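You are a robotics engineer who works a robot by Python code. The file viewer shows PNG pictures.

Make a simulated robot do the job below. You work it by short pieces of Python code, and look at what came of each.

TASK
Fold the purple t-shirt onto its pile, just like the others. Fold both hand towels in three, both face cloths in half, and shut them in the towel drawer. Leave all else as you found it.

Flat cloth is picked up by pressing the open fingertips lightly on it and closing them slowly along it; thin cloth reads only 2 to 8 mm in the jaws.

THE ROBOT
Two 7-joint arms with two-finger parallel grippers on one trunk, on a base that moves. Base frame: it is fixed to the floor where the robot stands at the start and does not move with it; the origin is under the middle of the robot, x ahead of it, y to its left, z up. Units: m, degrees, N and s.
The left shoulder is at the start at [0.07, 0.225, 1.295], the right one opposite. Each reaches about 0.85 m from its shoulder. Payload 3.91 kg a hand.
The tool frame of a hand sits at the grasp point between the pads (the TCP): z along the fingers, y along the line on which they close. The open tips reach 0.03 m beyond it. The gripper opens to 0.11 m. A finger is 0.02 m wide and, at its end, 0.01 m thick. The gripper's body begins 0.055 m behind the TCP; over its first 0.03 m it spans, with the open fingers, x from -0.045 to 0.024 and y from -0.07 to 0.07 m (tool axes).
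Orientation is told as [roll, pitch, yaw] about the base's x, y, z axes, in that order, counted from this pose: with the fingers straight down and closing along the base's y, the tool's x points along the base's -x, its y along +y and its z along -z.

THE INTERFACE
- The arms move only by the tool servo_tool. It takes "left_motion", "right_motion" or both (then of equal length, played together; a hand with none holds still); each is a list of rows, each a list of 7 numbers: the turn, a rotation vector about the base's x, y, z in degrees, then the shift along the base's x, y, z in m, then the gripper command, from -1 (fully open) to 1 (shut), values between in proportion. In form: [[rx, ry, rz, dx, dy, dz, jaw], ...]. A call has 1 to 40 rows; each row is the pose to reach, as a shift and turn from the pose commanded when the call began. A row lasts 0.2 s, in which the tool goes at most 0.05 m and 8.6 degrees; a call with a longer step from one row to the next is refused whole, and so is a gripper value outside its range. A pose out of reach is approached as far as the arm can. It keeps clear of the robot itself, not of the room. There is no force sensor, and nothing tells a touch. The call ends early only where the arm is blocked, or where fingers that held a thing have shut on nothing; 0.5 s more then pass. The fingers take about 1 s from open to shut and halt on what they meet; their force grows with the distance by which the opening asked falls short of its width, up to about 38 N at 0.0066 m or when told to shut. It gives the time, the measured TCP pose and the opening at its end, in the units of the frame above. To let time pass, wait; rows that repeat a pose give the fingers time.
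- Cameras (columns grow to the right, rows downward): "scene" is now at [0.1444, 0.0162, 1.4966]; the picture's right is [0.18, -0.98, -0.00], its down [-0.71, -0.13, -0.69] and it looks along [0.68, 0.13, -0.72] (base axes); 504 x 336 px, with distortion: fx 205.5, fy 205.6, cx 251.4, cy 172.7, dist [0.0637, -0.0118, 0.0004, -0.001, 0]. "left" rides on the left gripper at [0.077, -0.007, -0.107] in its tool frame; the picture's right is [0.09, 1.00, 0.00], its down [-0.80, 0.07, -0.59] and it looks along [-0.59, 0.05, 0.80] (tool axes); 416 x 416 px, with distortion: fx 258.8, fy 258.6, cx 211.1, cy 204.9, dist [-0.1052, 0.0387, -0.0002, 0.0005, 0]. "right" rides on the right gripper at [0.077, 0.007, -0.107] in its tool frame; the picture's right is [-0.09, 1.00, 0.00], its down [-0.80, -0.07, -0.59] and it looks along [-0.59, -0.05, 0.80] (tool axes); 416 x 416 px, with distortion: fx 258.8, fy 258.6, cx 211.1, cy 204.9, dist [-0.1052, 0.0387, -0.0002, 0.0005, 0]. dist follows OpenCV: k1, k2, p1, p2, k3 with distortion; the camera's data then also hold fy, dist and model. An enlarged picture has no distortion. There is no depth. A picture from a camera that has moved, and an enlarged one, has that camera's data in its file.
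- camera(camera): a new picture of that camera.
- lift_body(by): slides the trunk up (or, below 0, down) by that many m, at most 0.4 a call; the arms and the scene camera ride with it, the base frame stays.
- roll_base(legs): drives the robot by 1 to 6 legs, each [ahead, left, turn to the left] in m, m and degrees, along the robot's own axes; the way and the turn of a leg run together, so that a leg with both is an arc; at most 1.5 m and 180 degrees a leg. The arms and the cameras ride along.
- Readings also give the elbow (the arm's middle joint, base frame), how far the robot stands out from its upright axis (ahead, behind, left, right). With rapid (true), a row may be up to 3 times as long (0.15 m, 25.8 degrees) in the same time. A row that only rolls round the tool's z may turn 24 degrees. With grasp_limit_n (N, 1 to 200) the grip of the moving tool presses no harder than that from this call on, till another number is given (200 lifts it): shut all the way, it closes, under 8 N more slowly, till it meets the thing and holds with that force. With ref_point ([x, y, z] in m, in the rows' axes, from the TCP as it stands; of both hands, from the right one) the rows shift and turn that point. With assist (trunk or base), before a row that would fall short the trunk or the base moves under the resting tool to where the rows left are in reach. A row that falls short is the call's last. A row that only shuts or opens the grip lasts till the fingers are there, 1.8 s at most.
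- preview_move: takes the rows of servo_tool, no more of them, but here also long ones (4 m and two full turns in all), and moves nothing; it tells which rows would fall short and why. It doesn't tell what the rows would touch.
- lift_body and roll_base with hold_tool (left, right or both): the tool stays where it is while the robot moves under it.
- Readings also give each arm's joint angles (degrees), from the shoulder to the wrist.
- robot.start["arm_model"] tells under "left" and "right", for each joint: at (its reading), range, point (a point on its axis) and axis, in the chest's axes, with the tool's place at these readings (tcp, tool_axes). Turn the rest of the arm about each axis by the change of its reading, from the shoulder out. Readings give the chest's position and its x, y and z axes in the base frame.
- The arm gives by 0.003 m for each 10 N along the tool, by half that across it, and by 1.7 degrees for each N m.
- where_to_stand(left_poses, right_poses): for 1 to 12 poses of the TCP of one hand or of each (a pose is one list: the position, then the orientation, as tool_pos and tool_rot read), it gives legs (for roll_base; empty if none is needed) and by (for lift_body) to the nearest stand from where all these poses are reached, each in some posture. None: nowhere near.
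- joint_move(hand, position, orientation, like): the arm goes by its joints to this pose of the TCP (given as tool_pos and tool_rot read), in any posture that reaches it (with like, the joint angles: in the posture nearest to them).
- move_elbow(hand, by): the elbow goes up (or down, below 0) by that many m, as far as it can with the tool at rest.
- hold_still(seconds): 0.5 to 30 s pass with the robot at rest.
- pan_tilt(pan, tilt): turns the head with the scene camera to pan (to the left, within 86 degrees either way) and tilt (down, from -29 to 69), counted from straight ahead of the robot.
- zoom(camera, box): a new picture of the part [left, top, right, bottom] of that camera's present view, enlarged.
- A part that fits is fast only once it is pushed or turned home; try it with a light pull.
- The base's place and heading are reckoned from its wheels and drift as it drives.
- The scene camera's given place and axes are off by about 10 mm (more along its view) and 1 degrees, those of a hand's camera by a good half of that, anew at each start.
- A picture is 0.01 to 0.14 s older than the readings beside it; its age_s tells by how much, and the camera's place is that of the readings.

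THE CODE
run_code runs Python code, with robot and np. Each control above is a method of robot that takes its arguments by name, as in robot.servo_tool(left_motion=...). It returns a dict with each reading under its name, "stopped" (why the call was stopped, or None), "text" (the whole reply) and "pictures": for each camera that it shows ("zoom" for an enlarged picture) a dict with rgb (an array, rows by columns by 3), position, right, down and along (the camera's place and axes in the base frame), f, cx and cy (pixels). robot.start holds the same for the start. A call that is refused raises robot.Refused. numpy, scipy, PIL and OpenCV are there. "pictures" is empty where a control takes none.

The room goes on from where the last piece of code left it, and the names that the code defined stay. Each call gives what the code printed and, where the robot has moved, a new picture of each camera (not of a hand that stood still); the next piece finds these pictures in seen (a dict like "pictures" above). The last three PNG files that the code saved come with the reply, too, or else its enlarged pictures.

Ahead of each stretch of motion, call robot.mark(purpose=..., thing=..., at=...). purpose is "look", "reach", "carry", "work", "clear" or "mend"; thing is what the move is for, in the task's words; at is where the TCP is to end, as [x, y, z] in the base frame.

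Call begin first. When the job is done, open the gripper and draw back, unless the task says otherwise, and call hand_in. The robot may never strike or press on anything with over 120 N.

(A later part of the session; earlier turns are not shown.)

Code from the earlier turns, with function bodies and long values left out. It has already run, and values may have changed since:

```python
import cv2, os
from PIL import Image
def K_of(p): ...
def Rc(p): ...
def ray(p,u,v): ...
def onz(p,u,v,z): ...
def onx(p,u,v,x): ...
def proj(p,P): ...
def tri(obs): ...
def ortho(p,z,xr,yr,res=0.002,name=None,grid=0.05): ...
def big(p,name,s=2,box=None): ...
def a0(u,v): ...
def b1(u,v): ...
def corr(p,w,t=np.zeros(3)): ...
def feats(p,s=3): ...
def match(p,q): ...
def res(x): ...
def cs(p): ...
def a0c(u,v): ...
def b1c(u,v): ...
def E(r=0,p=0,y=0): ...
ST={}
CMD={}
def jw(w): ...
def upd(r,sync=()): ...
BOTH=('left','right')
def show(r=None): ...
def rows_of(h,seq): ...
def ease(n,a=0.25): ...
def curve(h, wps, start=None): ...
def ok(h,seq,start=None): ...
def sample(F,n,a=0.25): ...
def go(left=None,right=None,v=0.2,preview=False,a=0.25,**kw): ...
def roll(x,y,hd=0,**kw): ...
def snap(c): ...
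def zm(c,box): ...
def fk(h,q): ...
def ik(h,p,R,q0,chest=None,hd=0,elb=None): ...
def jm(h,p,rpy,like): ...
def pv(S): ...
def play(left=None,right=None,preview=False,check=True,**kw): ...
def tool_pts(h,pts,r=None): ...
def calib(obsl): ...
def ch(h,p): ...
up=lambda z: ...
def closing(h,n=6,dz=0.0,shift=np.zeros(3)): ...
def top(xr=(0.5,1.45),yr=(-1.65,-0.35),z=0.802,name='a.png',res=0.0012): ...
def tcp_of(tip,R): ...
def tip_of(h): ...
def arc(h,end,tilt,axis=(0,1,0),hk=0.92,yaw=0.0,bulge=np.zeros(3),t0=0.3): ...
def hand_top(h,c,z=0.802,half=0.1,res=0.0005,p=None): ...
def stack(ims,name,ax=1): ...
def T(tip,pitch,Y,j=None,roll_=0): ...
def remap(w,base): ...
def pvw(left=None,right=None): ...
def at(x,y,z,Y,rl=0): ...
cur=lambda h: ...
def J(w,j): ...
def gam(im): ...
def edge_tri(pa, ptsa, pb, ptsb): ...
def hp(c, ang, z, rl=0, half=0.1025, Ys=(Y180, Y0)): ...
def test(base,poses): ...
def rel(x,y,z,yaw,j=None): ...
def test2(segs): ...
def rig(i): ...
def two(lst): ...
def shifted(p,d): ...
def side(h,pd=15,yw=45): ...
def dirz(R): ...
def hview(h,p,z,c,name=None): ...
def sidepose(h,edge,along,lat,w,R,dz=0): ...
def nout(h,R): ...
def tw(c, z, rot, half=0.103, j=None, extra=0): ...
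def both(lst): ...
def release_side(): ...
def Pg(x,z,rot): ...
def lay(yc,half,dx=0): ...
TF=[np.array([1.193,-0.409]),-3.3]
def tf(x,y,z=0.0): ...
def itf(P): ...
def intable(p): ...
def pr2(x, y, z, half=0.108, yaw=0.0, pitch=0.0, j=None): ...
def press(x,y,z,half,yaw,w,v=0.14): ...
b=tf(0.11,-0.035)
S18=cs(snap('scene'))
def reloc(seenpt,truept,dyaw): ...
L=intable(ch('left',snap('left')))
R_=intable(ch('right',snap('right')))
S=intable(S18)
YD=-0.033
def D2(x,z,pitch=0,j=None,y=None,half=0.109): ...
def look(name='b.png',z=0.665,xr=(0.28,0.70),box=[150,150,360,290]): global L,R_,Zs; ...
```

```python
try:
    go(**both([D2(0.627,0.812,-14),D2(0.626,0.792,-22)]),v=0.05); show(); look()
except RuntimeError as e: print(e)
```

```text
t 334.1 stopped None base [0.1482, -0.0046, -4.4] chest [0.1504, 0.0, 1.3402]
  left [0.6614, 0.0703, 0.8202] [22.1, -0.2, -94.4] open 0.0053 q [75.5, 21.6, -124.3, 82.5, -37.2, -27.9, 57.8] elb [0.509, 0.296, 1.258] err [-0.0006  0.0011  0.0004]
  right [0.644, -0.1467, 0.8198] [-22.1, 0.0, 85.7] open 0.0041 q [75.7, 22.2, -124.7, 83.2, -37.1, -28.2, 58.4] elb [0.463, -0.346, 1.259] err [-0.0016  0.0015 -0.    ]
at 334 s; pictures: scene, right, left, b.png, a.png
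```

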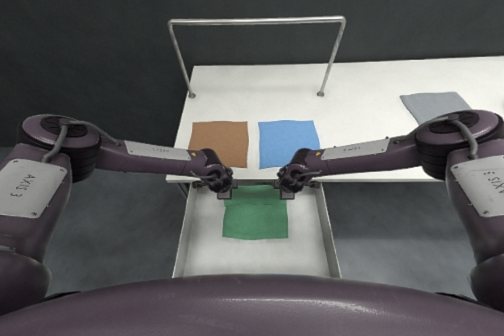

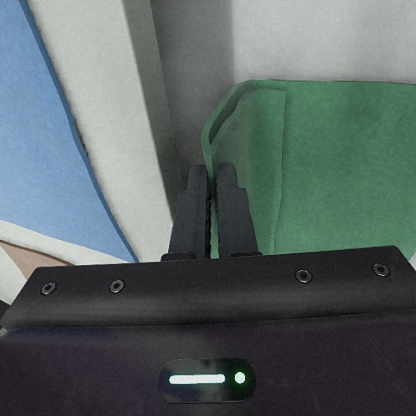

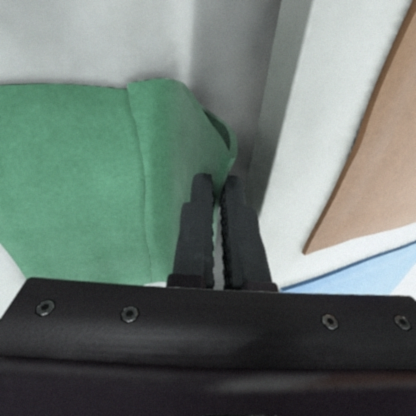

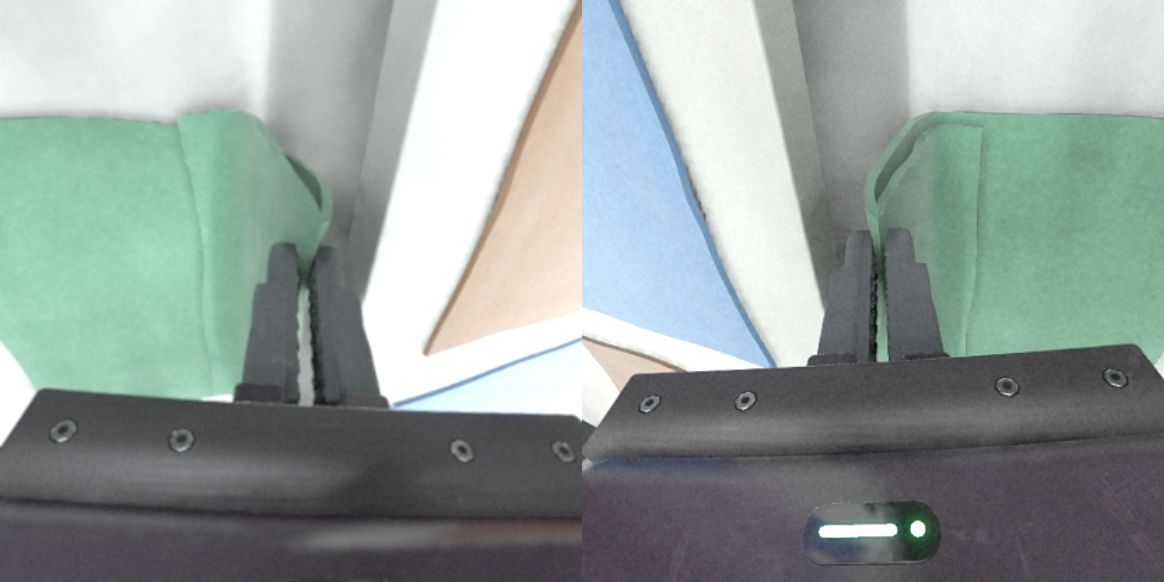

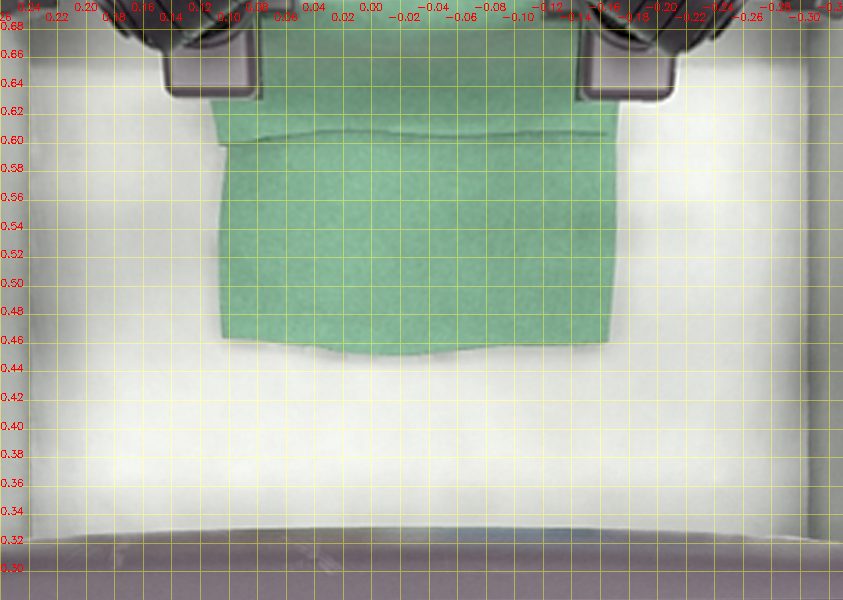

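```python
try:
    go(**both([D2(0.618,0.814,-22),D2(0.585,0.816,-26),D2(0.545,0.797,-30),D2(0.515,0.765,-30)]),v=0.06); show(); look()
except RuntimeError as e: print(e)
```

```text
t 337.2 stopped None base [0.1482, -0.0046, -4.4] chest [0.149, -0.0001, 1.3398]
  left [0.5458, 0.0788, 0.7917] [30.1, -0.1, -94.4] open 0.0053 q [66.4, 27.3, -129.8, 98.7, -21.2, -53.8, 52.8] elb [0.484, 0.326, 1.219] err [-0.0017  0.001   0.0007]
  right [0.5293, -0.138, 0.7913] [-29.9, -0.2, 85.5] open 0.004 q [65.6, 28.6, -128.8, 98.9, -20.9, -54.1, 51.8] elb [0.43, -0.376, 1.217] err [-0.0019  0.0016  0.0003]
at 337 s; pictures: scene, right, left, b.png, a.png
```

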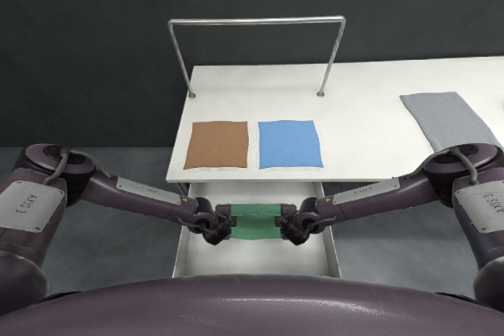

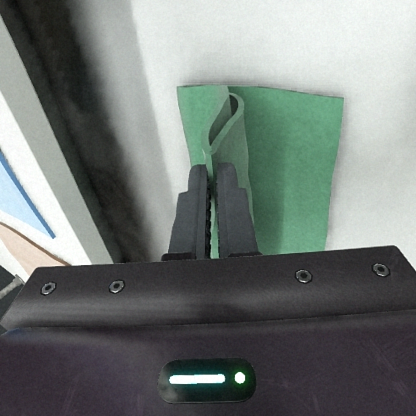

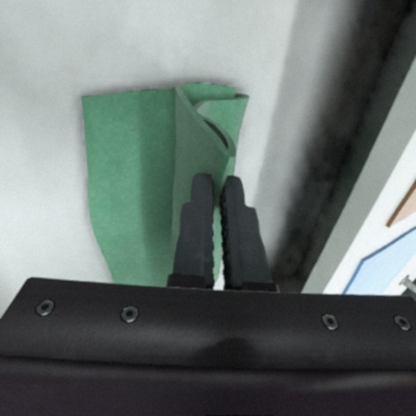

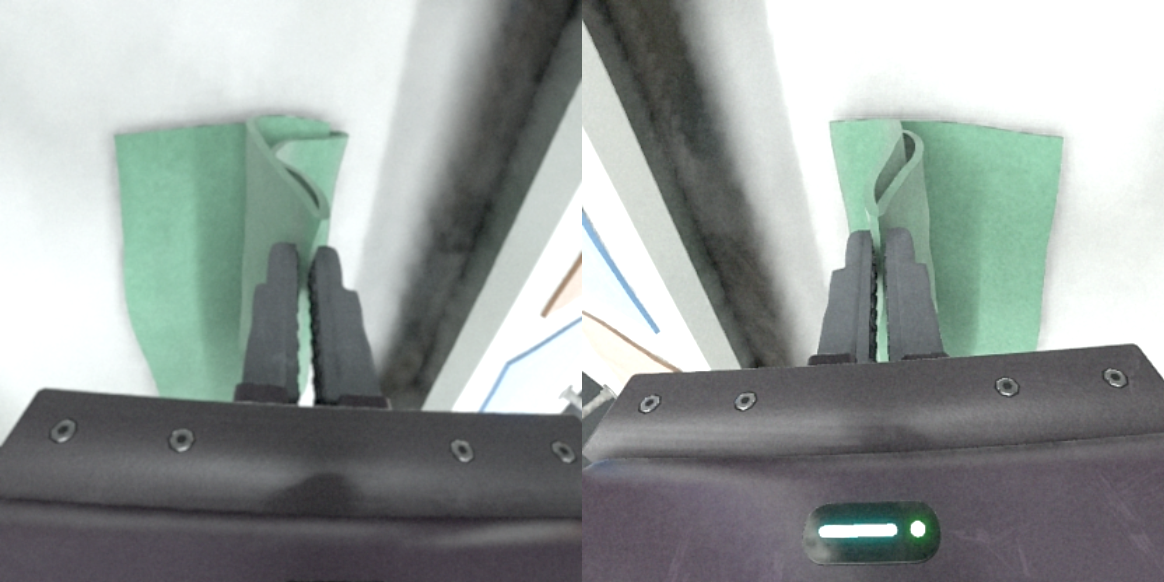

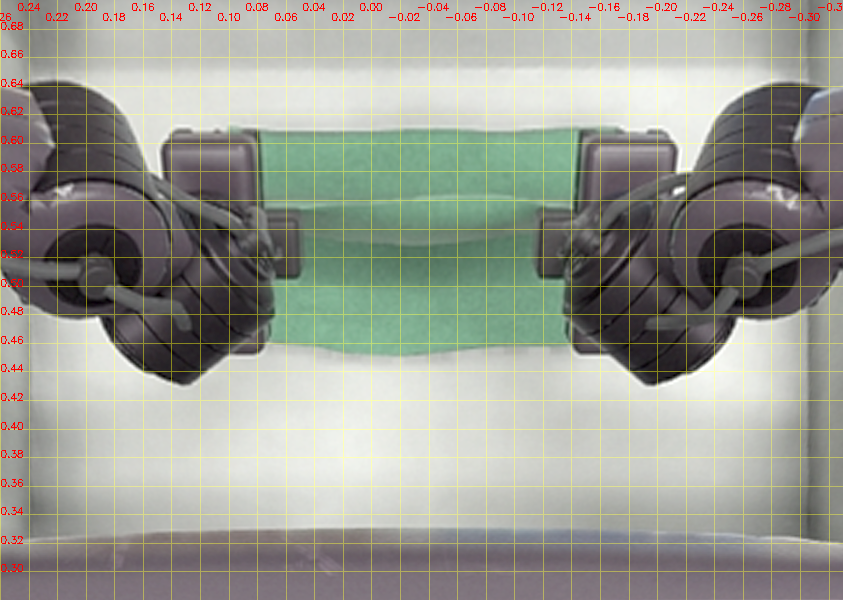

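```python
try:
    go(**both([D2(0.482,0.722,-28),D2(0.464,0.683,-25)]),v=0.06); show()
    robot.mark(purpose='clear',thing='green hand towel',at=list(tf(0.45,YD-0.109,0.88)))
    go(**both([D2(0.457,0.688,-15,jw(0.04)),D2(0.44,0.71,-8),D2(0.44,0.85,0,jw(0.05))]),v=0.09); show(); look()
except RuntimeError as e: print(e)
```

```text
t 339.6 stopped None base [0.1482, -0.0046, -4.4] chest [0.1484, -0.0, 1.3399]
  left [0.4976, 0.0816, 0.7105] [24.9, 0.1, -94.3] open 0.0053 q [53.3, 23.8, -129.0, 86.2, -12.9, -50.0, 45.2] elb [0.454, 0.311, 1.162] err [-0.0014  0.0002  0.0003]
  right [0.481, -0.1344, 0.7111] [-25.0, 0.0, 85.7] open 0.0041 q [52.5, 25.3, -128.2, 86.8, -11.4, -50.4, 43.3] elb [0.402, -0.358, 1.161] err [-0.0016  0.0016  0.0009]
t 342.7 stopped None base [0.1482, -0.0046, -4.4] chest [0.1492, 0.0001, 1.3402]
  left [0.4871, 0.0829, 0.8801] [0.1, 0.1, -94.3] open 0.0487 q [66.2, 34.8, -102.9, 108.9, -70.5, -27.2, 71.4] elb [0.474, 0.358, 1.232] err [-0.0006  0.0006  0.0001]
  right [0.4702, -0.134, 0.8807] [0.0, 0.0, 85.8] open 0.0481 q [64.9, 36.0, -101.4, 109.4, -71.2, -27.9, 71.0] elb [0.415, -0.405, 1.229] err [-0.0011  0.0011  0.0007]
at 343 s; pictures: scene, right, left, b.png, a.png
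```

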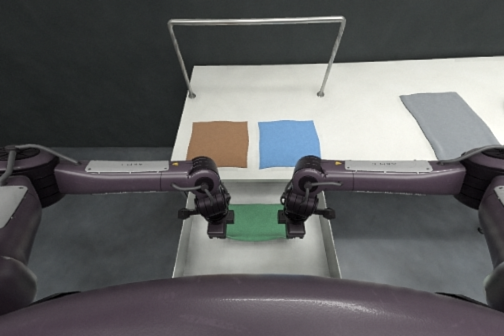

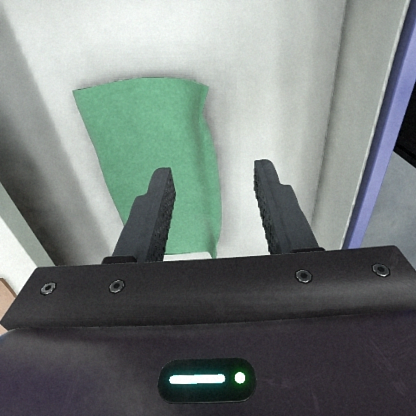

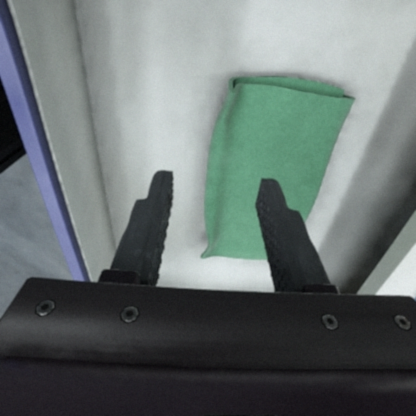

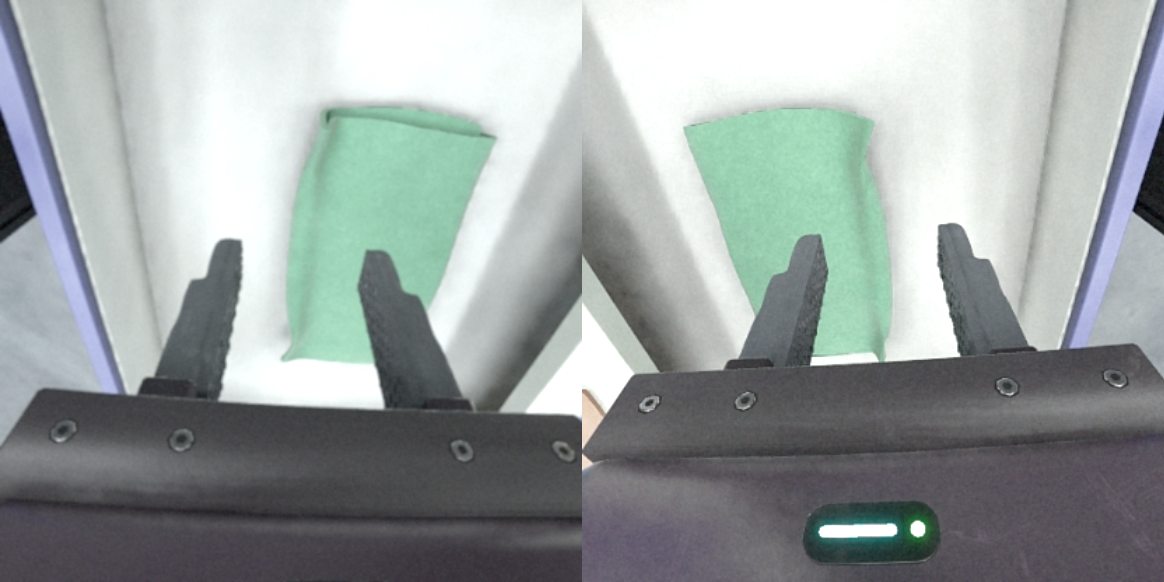

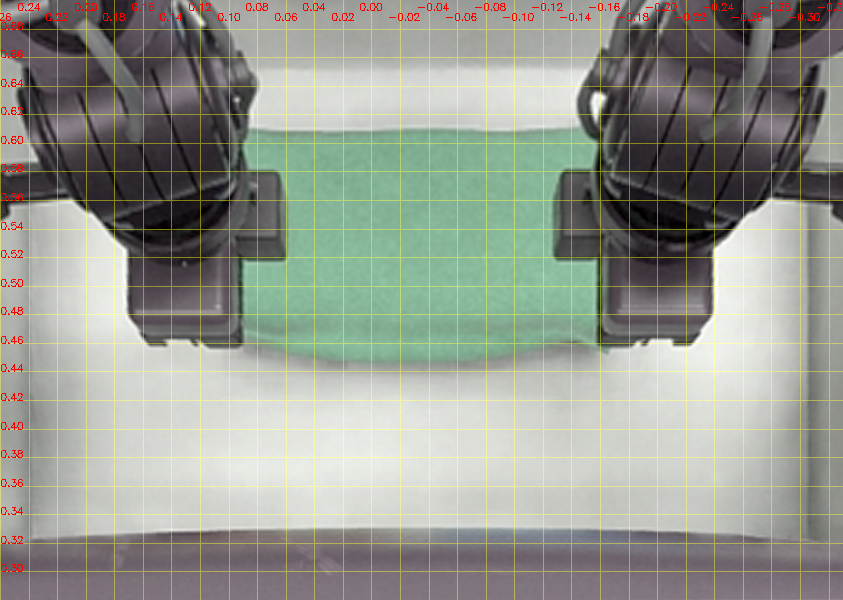

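```python
ZL=intable(ch('left',zm('left',[215,30,365,150])));ZR=intable(ch('right',zm('right',[65,30,215,150])))
stack([gam(cv2.resize(ZL['rgb'],None,fx=1.5,fy=1.5)),gam(cv2.resize(ZR['rgb'],None,fx=1.5,fy=1.5))],'c.png')
print(tri([(L,354,98),(R_,0,0)]) if False else '', tri([(L,200,257),(R_,208,86)]))
robot.mark(purpose='reach',thing='grey hand towel, at a third of its length',at=list(tf(0.835,-0.92,0.835)))
b=tf(0.17,-0.45); b2=tf(0.33,-0.92)
roll(b2[0],b2[1],-4.4); show()
S19=cs(snap('scene')); ZG=cs(zm('scene',[140,90,380,250]))
ortho(intable(S19),0.803,(0.6,1.5),(-1.7,0.0),0.0014,'a.png'); ortho(intable(ZG),0.804,(0.62,1.22),(-1.14,-0.68),0.0007,'b.png',0.02);
```

```text
(array([ 0.443 , -0.1624,  0.6873]), [0.00032047405307142026, 0.00032047405307145783])
t 348.0 stopped None base [0.286, -0.8988, -7.5] chest [0.2904, -0.8977, 1.3402]
  left [0.6322, -0.8336, 0.8804] [0.1, 0.1, -97.5] open 0.0487 q [66.2, 34.8, -102.9, 109.0, -70.5, -27.2, 71.5] elb [0.635, -0.558, 1.232] err [0. 0. 0.]
  right [0.6036, -1.0488, 0.8806] [0.0, 0.1, 82.6] open 0.0481 q [64.9, 35.9, -101.4, 109.3, -71.3, -27.8, 71.0] elb [0.533, -1.316, 1.229] err [0. 0. 0.]
at 348 s; pictures: scene, right, left, c.png, a.png, b.png
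```

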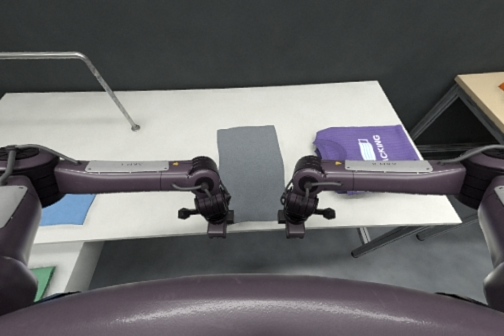

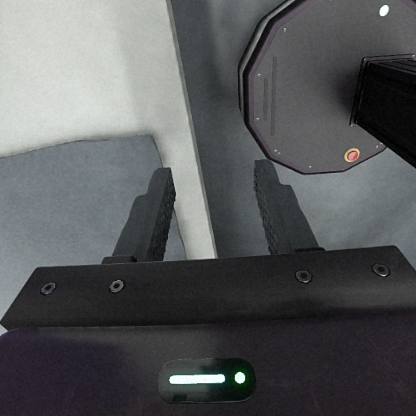

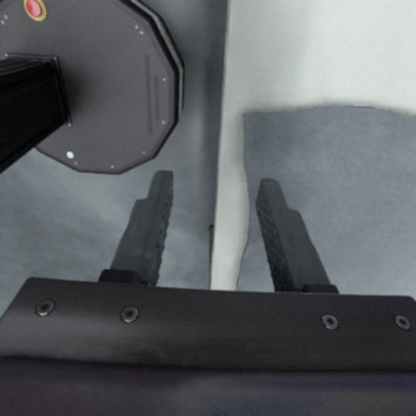

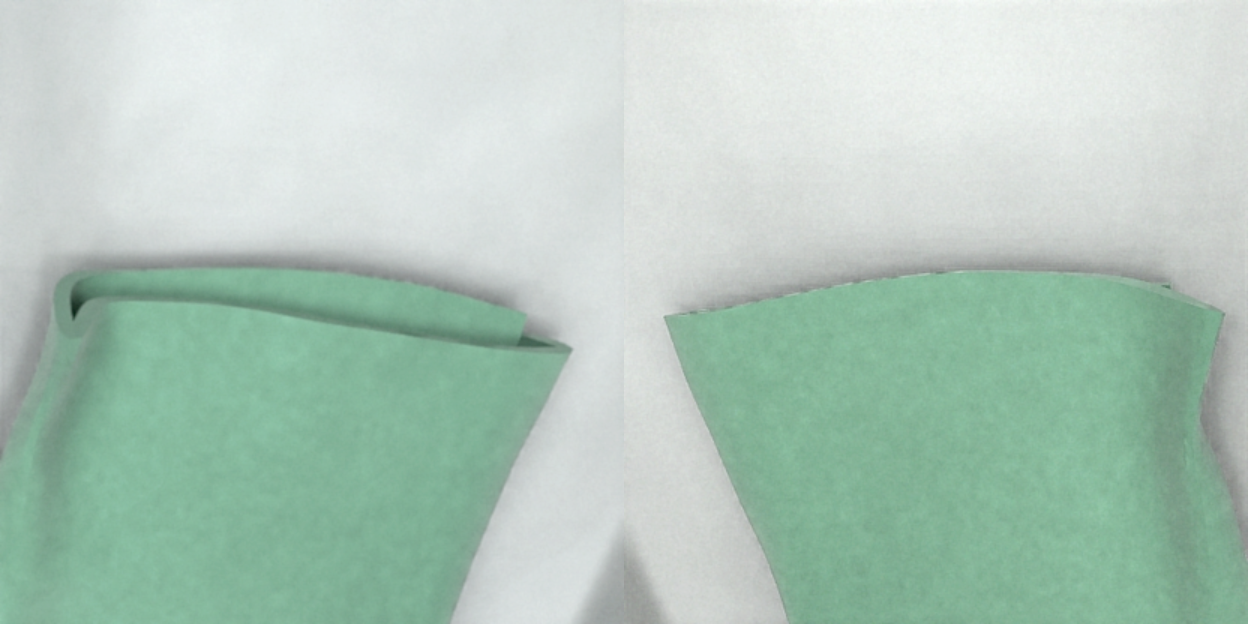

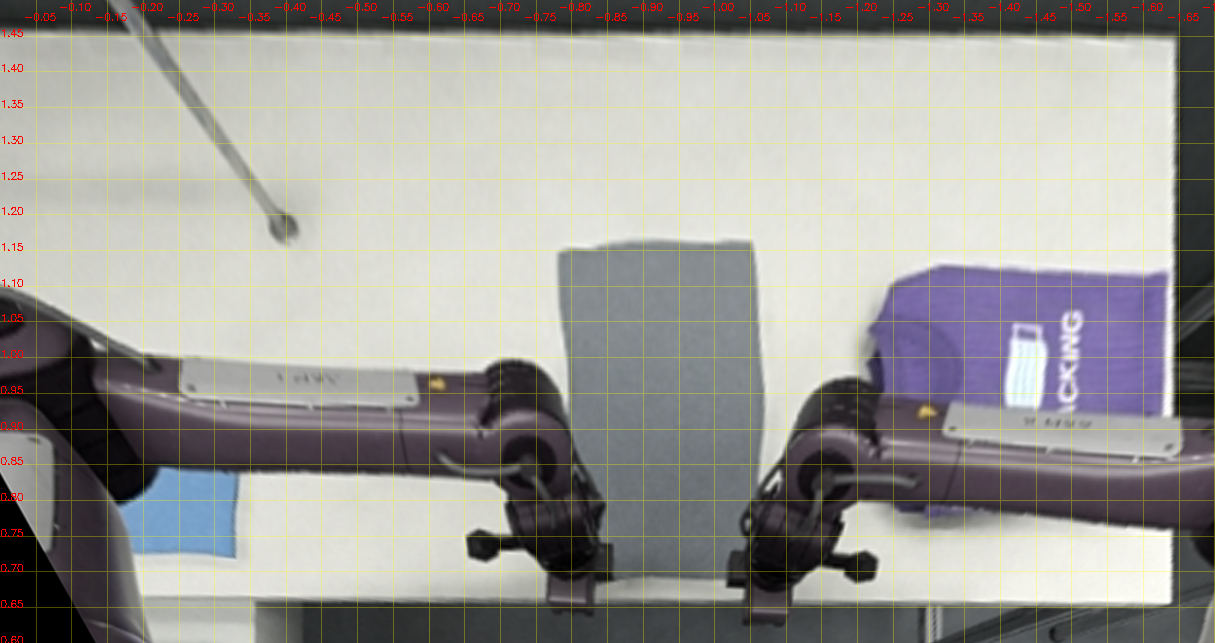

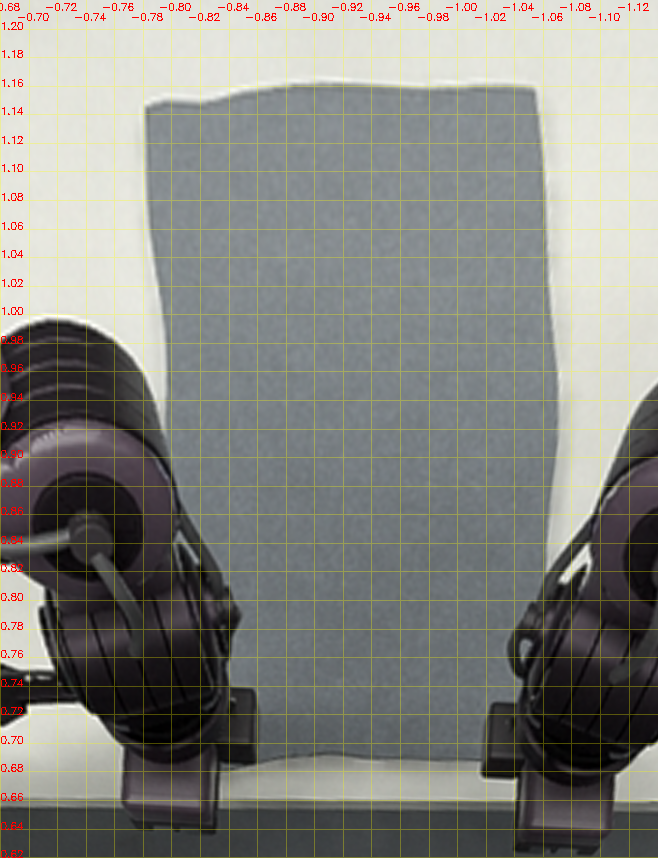

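```python
a=itf(onz(ch('left',seen['left']),243,113,0.804));b_=itf(onz(ch('right',seen['right']),152,136,0.804));print(a,b_)
try:
    press(0.833,-0.928,0.8015,0.108,2.0,0.05); show()
    stack([gam(snap('left')['rgb']),gam(snap('right')['rgb'])],'a.png')
    if min(ST[h+'_tool_pos'][2]-CMD[h][0][2] for h in BOTH)>0.001:
        robot.mark(purpose='work',thing='grey hand towel, pinch first fold',at=list(CMD['right'][0]))
        play(left=closing('left',7,0.001),right=closing('right',7,0.001)); show()
except RuntimeError as e: print(e)
```

```text
[ 0.6708 -0.7961  0.804 ] [ 0.6842 -1.0588  0.804 ]
t 351.1 stopped None base [0.2861, -0.8989, -7.5] chest [0.2905, -0.8969, 1.341]
  left [0.8089, -0.8405, 0.8344] [0.3, 0.0, -92.5] open 0.0487 q [67.3, 20.5, -100.7, 64.4, -63.6, -11.5, 48.0] elb [0.656, -0.63, 1.227] err [ 0.0003 -0.      0.0029]
  right [0.8004, -1.0554, 0.834] [-0.3, -0.1, 87.9] open 0.048 q [67.7, 13.3, -101.1, 55.4, -64.0, -9.1, 37.0] elb [0.591, -1.212, 1.225] err [0.0004 0.0009 0.0025]
t 360.5 stopped None base [0.2861, -0.8989, -7.5] chest [0.291, -0.8972, 1.3407]
  left [0.8096, -0.8408, 0.8344] [0.2, -0.1, -92.5] open 0.0062 q [67.3, 20.5, -100.6, 64.4, -63.7, -11.5, 48.0] elb [0.656, -0.629, 1.226] err [ 0.001  -0.0003  0.0019]
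  right [0.801, -1.0556, 0.834] [0.0, -0.1, 88.0] open 0.0069 q [67.7, 13.1, -101.0, 55.0, -64.2, -8.9, 36.8] elb [0.591, -1.211, 1.225] err [0.001  0.0007 0.0015]
at 361 s; pictures: scene, right, left, a.png
```

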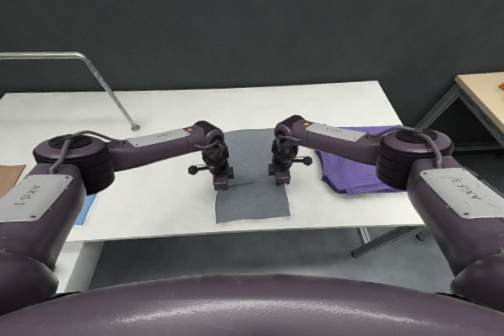

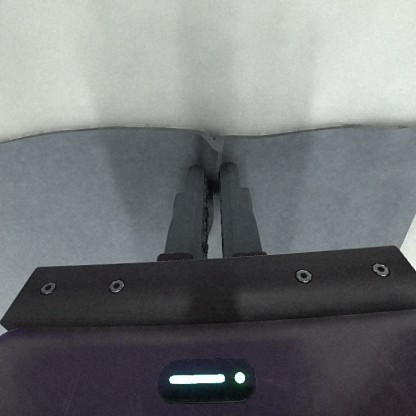

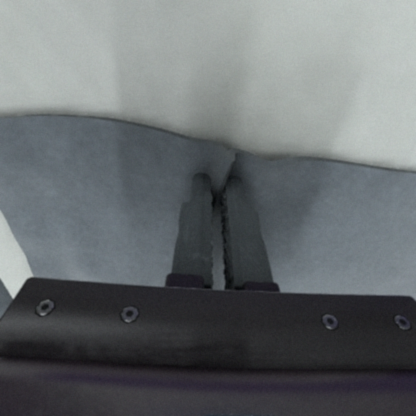

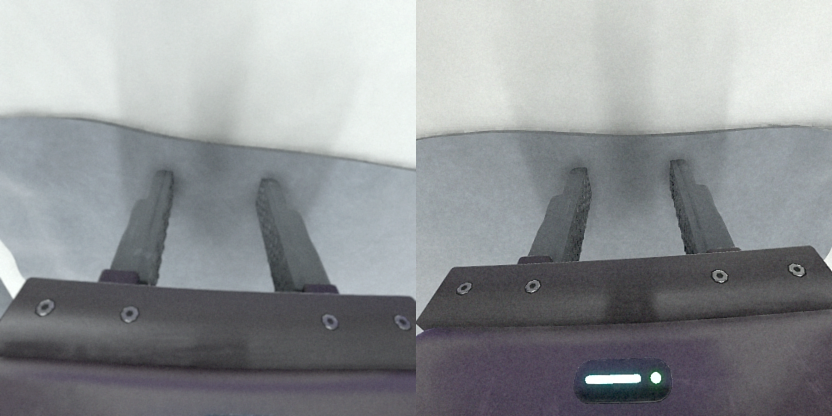

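```python
robot.mark(purpose='carry',thing='grey hand towel, to the drawer',at=list(tf(0.5,-0.035,0.74)))
try:
    go(**both([pr2(0.836,-0.928,0.90,0.109,1.5),pr2(0.82,-0.93,1.03,0.109,0),pr2(0.75,-0.935,1.135,0.109,-2,-8)]),v=0.14); show()
    big({'rgb':gam(zm('scene',[300,100,450,215])['rgb'])},'c.png',2)
    if min(ST['left_opening'],ST['right_opening'])>0.003:
        b=tf(0.11,-0.03); roll(b[0],b[1],-5.0); show()
        S20=cs(snap('scene')); ortho(intable(S20),0.802,(0.5,1.3),(-0.8,0.45),0.0012,'a.png')
except RuntimeError as e: print(e)
```

```text
t 364.2 stopped None base [0.2861, -0.8989, -7.5] chest [0.2904, -0.8972, 1.3396]
  left [0.7279, -0.8398, 1.1649] [7.7, -0.2, -96.2] open 0.0059 q [128.8, 32.5, -116.1, 119.4, -69.9, 18.2, 85.2] elb [0.61, -0.564, 1.497] err [-0.0009  0.0005  0.0002]
  right [0.7042, -1.0567, 1.1649] [-7.8, 0.0, 83.8] open 0.0064 q [127.5, 31.6, -114.9, 118.1, -70.6, 17.9, 83.1] elb [0.522, -1.296, 1.494] err [-0.0007  0.0003  0.0002]
t 370.2 stopped None base [0.1324, -0.0072, -2.8] chest [0.1389, -0.0081, 1.3396]
  left [0.5705, 0.0831, 1.1649] [7.8, -0.2, -91.8] open 0.0059 q [128.8, 32.5, -116.1, 119.4, -69.9, 18.2, 85.2] elb [0.432, 0.349, 1.497] err [0. 0. 0.]
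  right [0.5636, -0.1342, 1.165] [-7.8, 0.1, 88.2] open 0.0064 q [127.4, 31.5, -114.8, 118.1, -70.6, 17.9, 83.2] elb [0.401, -0.388, 1.494] err [0. 0. 0.]
at 370 s; pictures: scene, right, left, c.png, a.png
```

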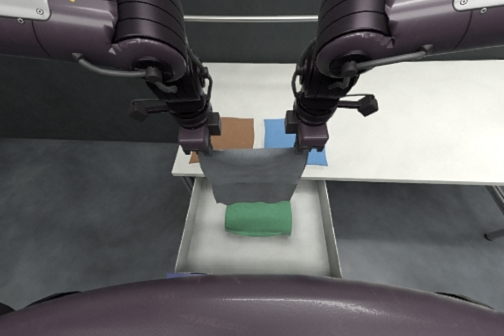

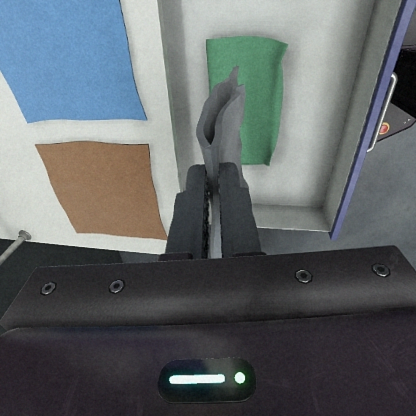

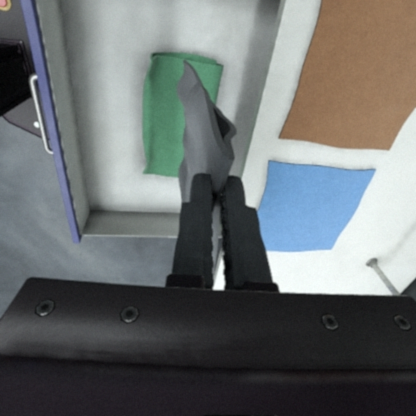

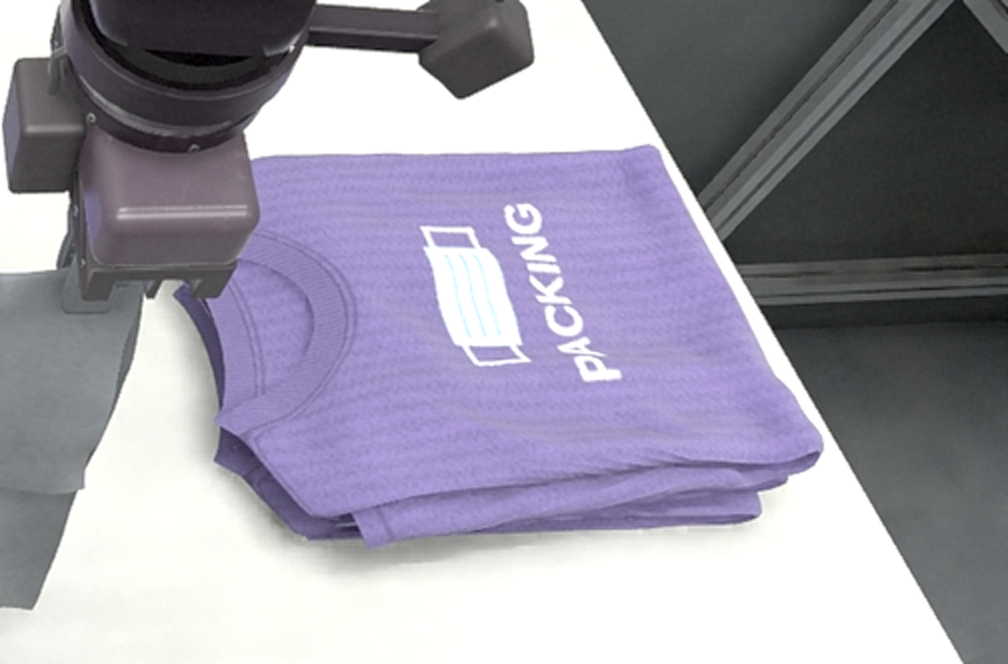

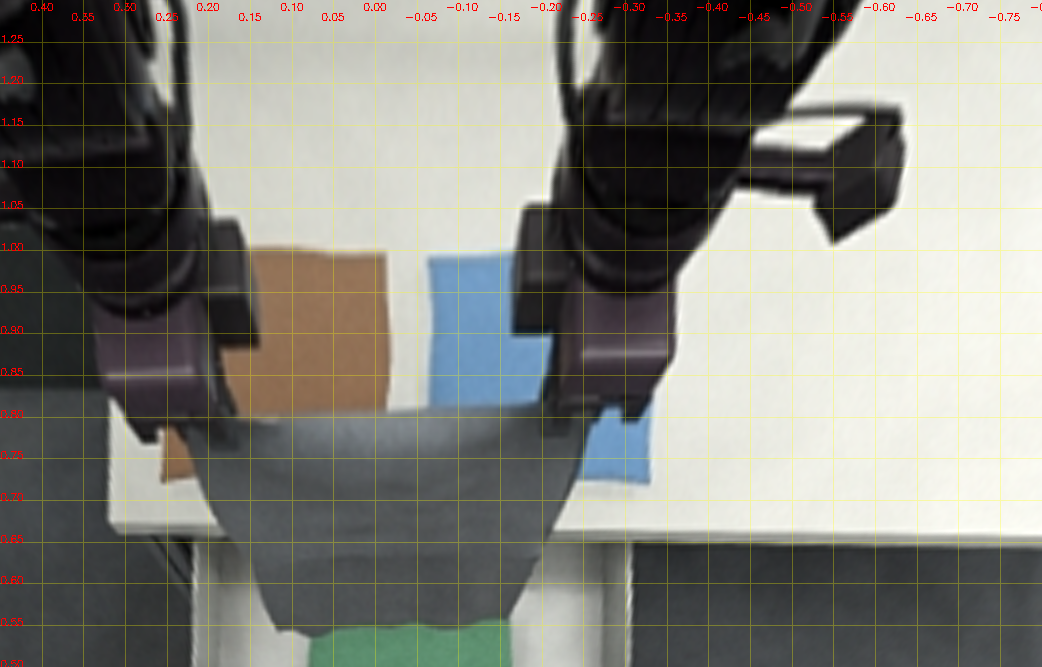

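```python
reloc((0.673,0.318),(0.659,0.331),-0.95)
L=intable(ch('left',snap('left')));R_=intable(ch('right',snap('right')));S=intable(S20)
print(itf(tip_of('left')),itf(tip_of('right')))
print('tail L',tri([(L,186,62),(S,217,201)]),'tail R',tri([(R_,237,67),(S,288,201)]))
Zs=intable(cs(zm('scene',[170,130,350,260])))
stack([gam(ortho(p,0.672,(0.38,0.70),(-0.24,0.18),0.001,None,0.02)) for p in(L,R_,Zs)],'a.png'); big({'rgb':gam(Zs['rgb'])},'b.png',2)
```

```text
[array([ 1.1921, -0.4476]), -5.25]
[0.5165 0.0937 1.1352] [ 0.5295 -0.1233  1.1353]
tail L (array([0.5165, 0.1181, 0.8478]), [0.0025465477933293815, 0.0025465477933295485]) tail R (array([ 0.5346, -0.1408,  0.8306]), [0.001489250945122147, 0.0014892509451222406])
at 371 s; pictures: a.png, b.png
```

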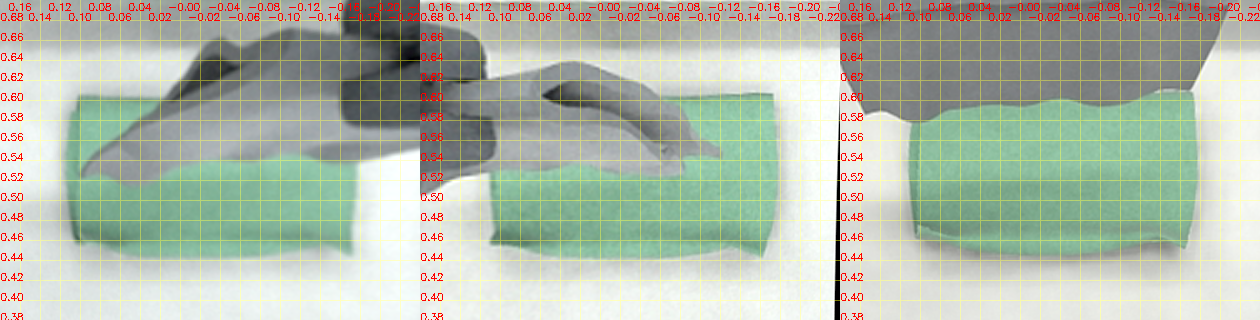

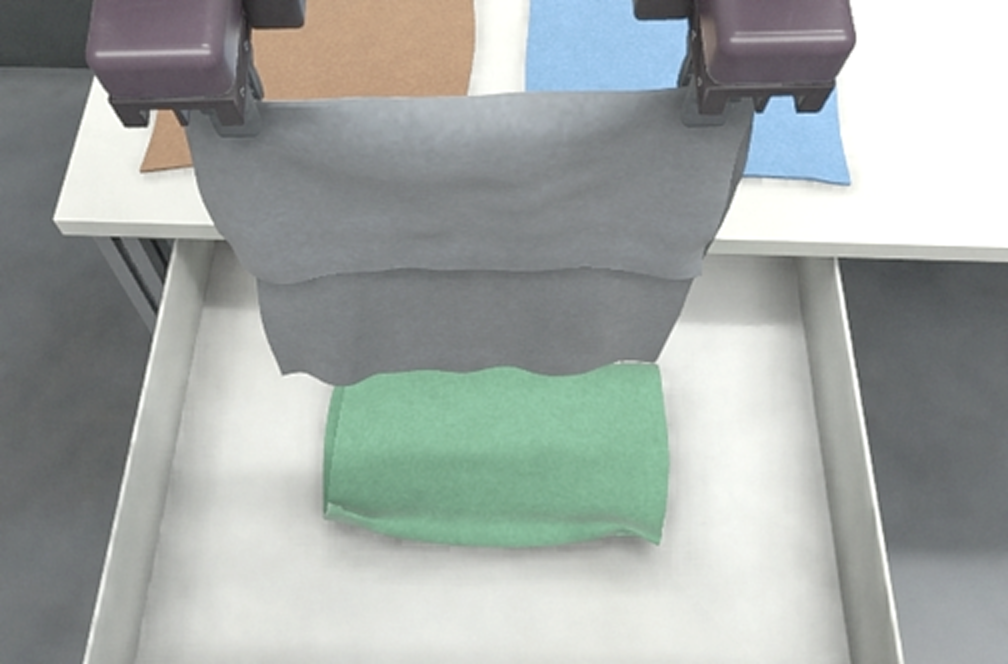

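```python
robot.mark(purpose='work',thing='grey hand towel, fold in three on the green one',at=list(tf(0.49,YD-0.109,0.735)))
try:
    go(**both([D2(0.475,1.065,-4),D2(0.455,1.005,0),D2(0.48,0.963,3),D2(0.553,0.903,3),D2(0.615,0.848,-3)]),v=0.10); show(); look(z=0.68)
except RuntimeError as e: print(e)
```

```text
t 375.7 stopped None base [0.1324, -0.0072, -2.8] chest [0.1406, -0.0089, 1.3396]
  left [0.6707, 0.0562, 0.8781] [2.7, -0.1, -95.4] open 0.0058 q [87.2, 11.7, -127.6, 71.4, -51.0, 6.1, 61.2] elb [0.512, 0.244, 1.313] err [ 0.0012 -0.0002  0.0001]
  right [0.6496, -0.1613, 0.878] [-2.8, -0.2, 84.7] open 0.0042 q [87.0, 19.1, -125.9, 76.9, -51.8, 2.3, 63.0] elb [0.476, -0.333, 1.313] err [ 0.0001 -0.0006  0.    ]
at 376 s; pictures: scene, right, left, b.png, a.png
```

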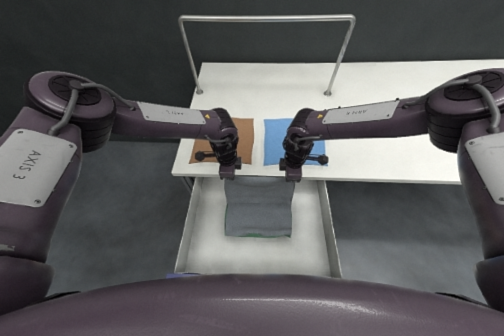

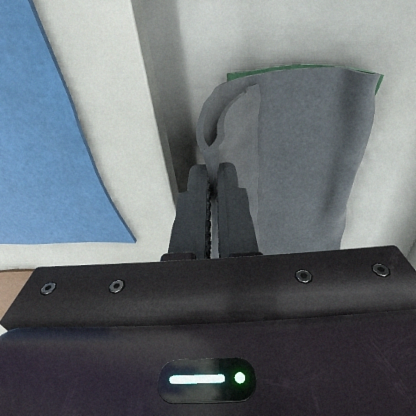

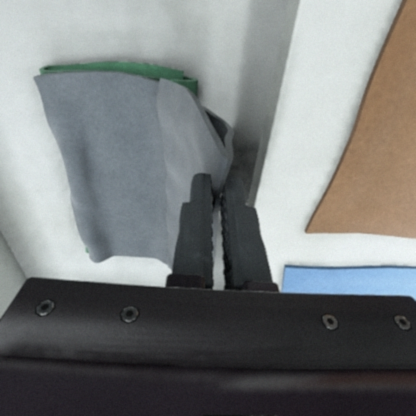

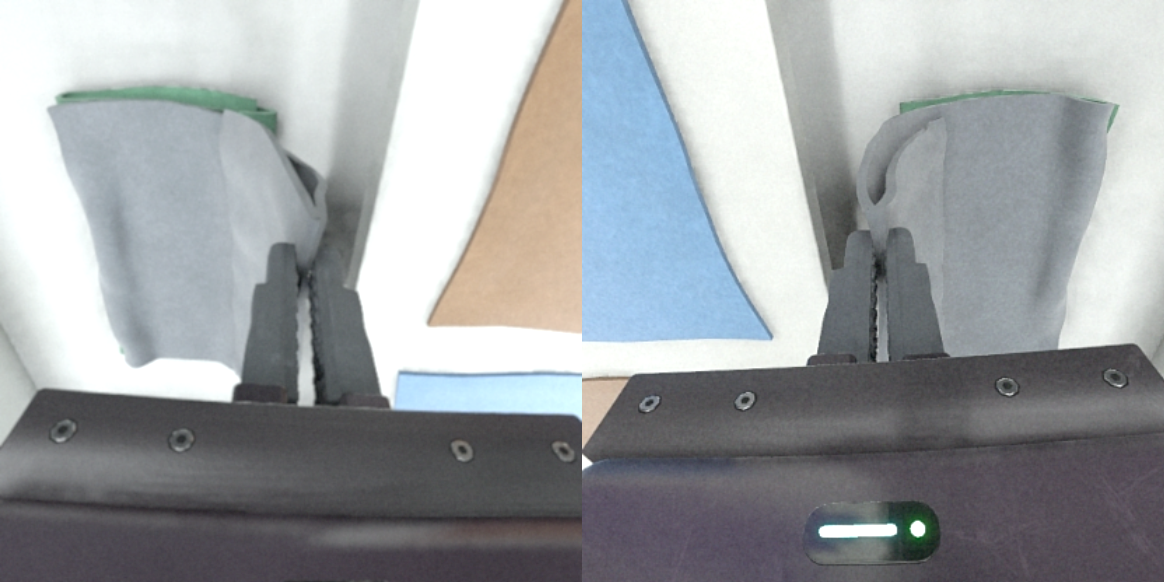

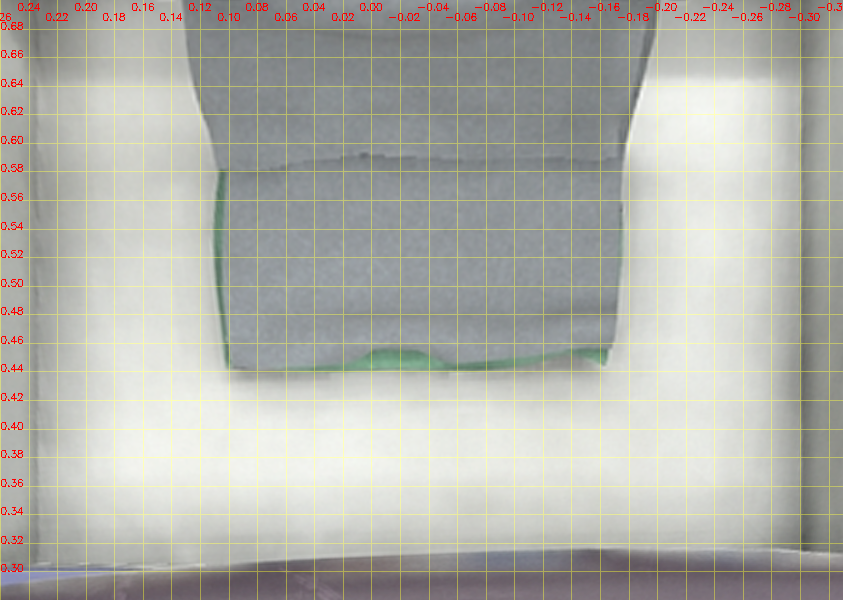

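```python
uvL=proj(Zs,[0.581,0.104,0.68])[0];uvR=proj(Zs,[0.588,-0.175,0.68])[0]
print(tri([(L,160,78),(Zs,*uvL)]),tri([(R_,259,86),(Zs,*uvR)]))
try:
    go(**both([D2(0.617,0.836,-15),D2(0.603,0.831,-22),D2(0.57,0.833,-26),D2(0.53,0.814,-30),D2(0.50,0.783,-30)]),v=0.06); show(); look(z=0.68)
except RuntimeError as e: print(e)
```

```text
(array([0.5707, 0.1029, 0.7007]), [0.002677252864252112, 0.00267725286425204]) (array([ 0.5738, -0.1674,  0.7158]), [0.0019528822466085847, 0.001952882246608521])
t 380.8 stopped None base [0.1324, -0.0072, -2.8] chest [0.1387, -0.0087, 1.3403]
  left [0.542, 0.0682, 0.8091] [29.8, 0.1, -95.3] open 0.0056 q [67.8, 27.8, -127.1, 100.2, -25.1, -53.0, 52.2] elb [0.468, 0.327, 1.226] err [0.0004 0.0001 0.0001]
  right [0.5217, -0.1495, 0.8091] [-30.0, -0.3, 84.6] open 0.0041 q [68.8, 30.3, -129.5, 102.6, -24.7, -54.9, 57.1] elb [0.43, -0.386, 1.232] err [ 0.0001 -0.0005  0.0001]
at 381 s; pictures: scene, right, left, b.png, a.png
```

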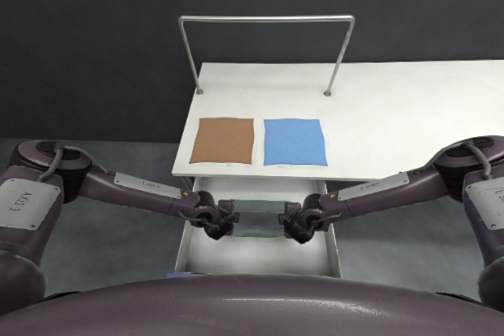

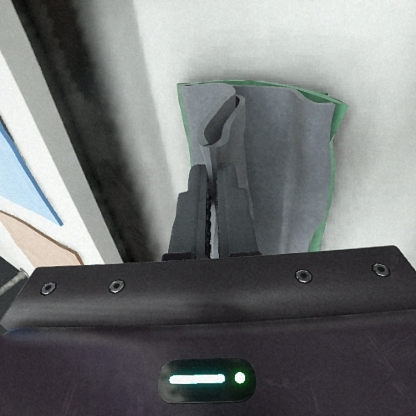

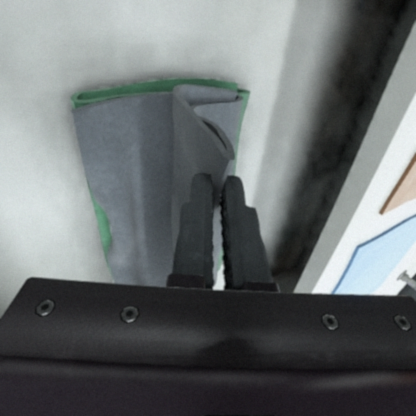

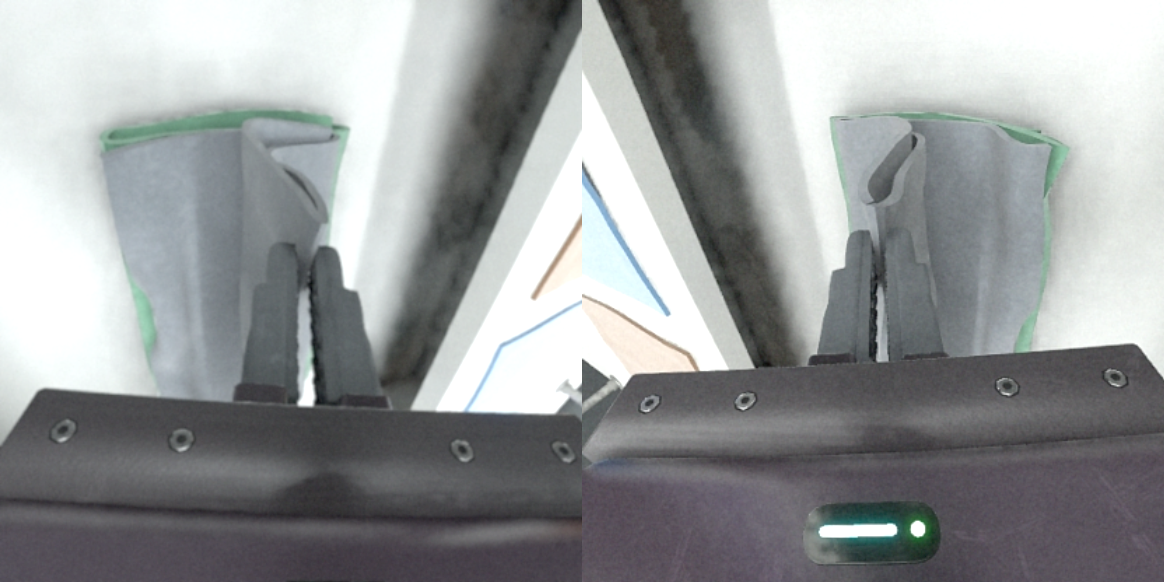

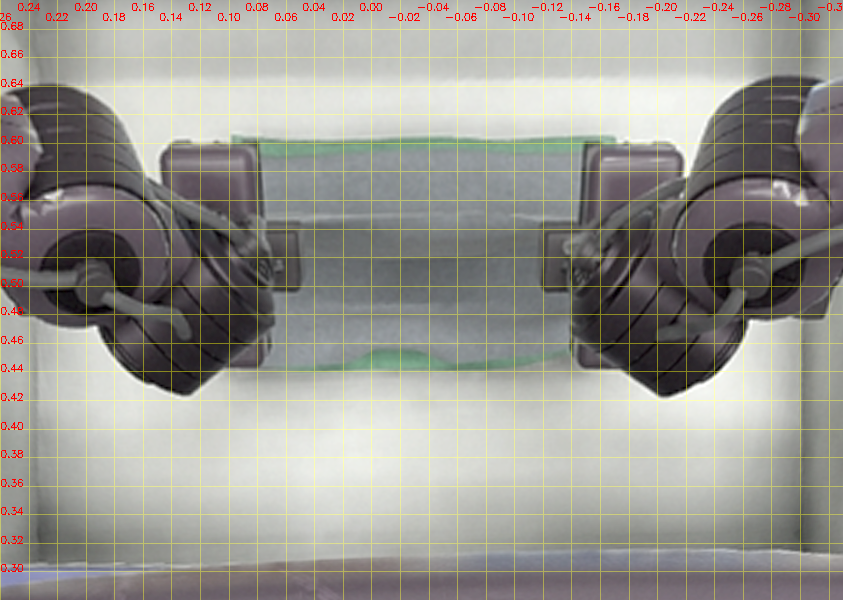

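```python
try:
    go(**both([D2(0.468,0.741,-28),D2(0.451,0.704,-25)]),v=0.06); show()
    robot.mark(purpose='clear',thing='grey hand towel',at=list(tf(0.44,YD-0.109,0.90)))
    go(**both([D2(0.444,0.709,-15,jw(0.04)),D2(0.428,0.73,-8),D2(0.43,0.87,0,jw(0.045))]),v=0.09); show(); look(z=0.69)
    ZL=intable(ch('left',zm('left',[205,30,365,170])));ZR=intable(ch('right',zm('right',[55,30,215,170])))
    stack([gam(cv2.resize(ZL['rgb'],None,fx=1.5,fy=1.5)),gam(cv2.resize(ZR['rgb'],None,fx=1.5,fy=1.5))],'c.png')
except RuntimeError as e: print(e)
```

```text
t 384.0 stopped None base [0.1324, -0.0072, -2.8] chest [0.1382, -0.0086, 1.3398]
  left [0.4966, 0.0724, 0.7307] [25.0, 0.0, -95.2] open 0.0057 q [55.4, 25.3, -126.8, 89.4, -15.6, -50.1, 43.4] elb [0.442, 0.316, 1.172] err [ 0.0015  0.     -0.0005]
  right [0.476, -0.1447, 0.7311] [-25.0, 0.0, 84.7] open 0.0041 q [55.9, 27.3, -128.6, 91.5, -15.4, -51.9, 48.5] elb [0.406, -0.371, 1.176] err [ 0.0009 -0.     -0.0001]
t 387.7 stopped None base [0.1324, -0.0072, -2.8] chest [0.1389, -0.0087, 1.3396]
  left [0.4882, 0.0729, 0.8996] [0.2, -0.1, -95.2] open 0.0432 q [69.8, 33.2, -102.4, 109.0, -72.6, -23.9, 71.5] elb [0.465, 0.349, 1.245] err [ 0.0014 -0.0002 -0.0004]
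  right [0.4675, -0.1448, 0.8996] [0.2, -0.2, 84.9] open 0.0441 q [69.9, 37.9, -103.5, 112.4, -71.3, -24.3, 74.7] elb [0.416, -0.416, 1.25] err [ 0.0006 -0.0009 -0.0004]
at 388 s; pictures: scene, right, left, b.png, a.png, c.png
```

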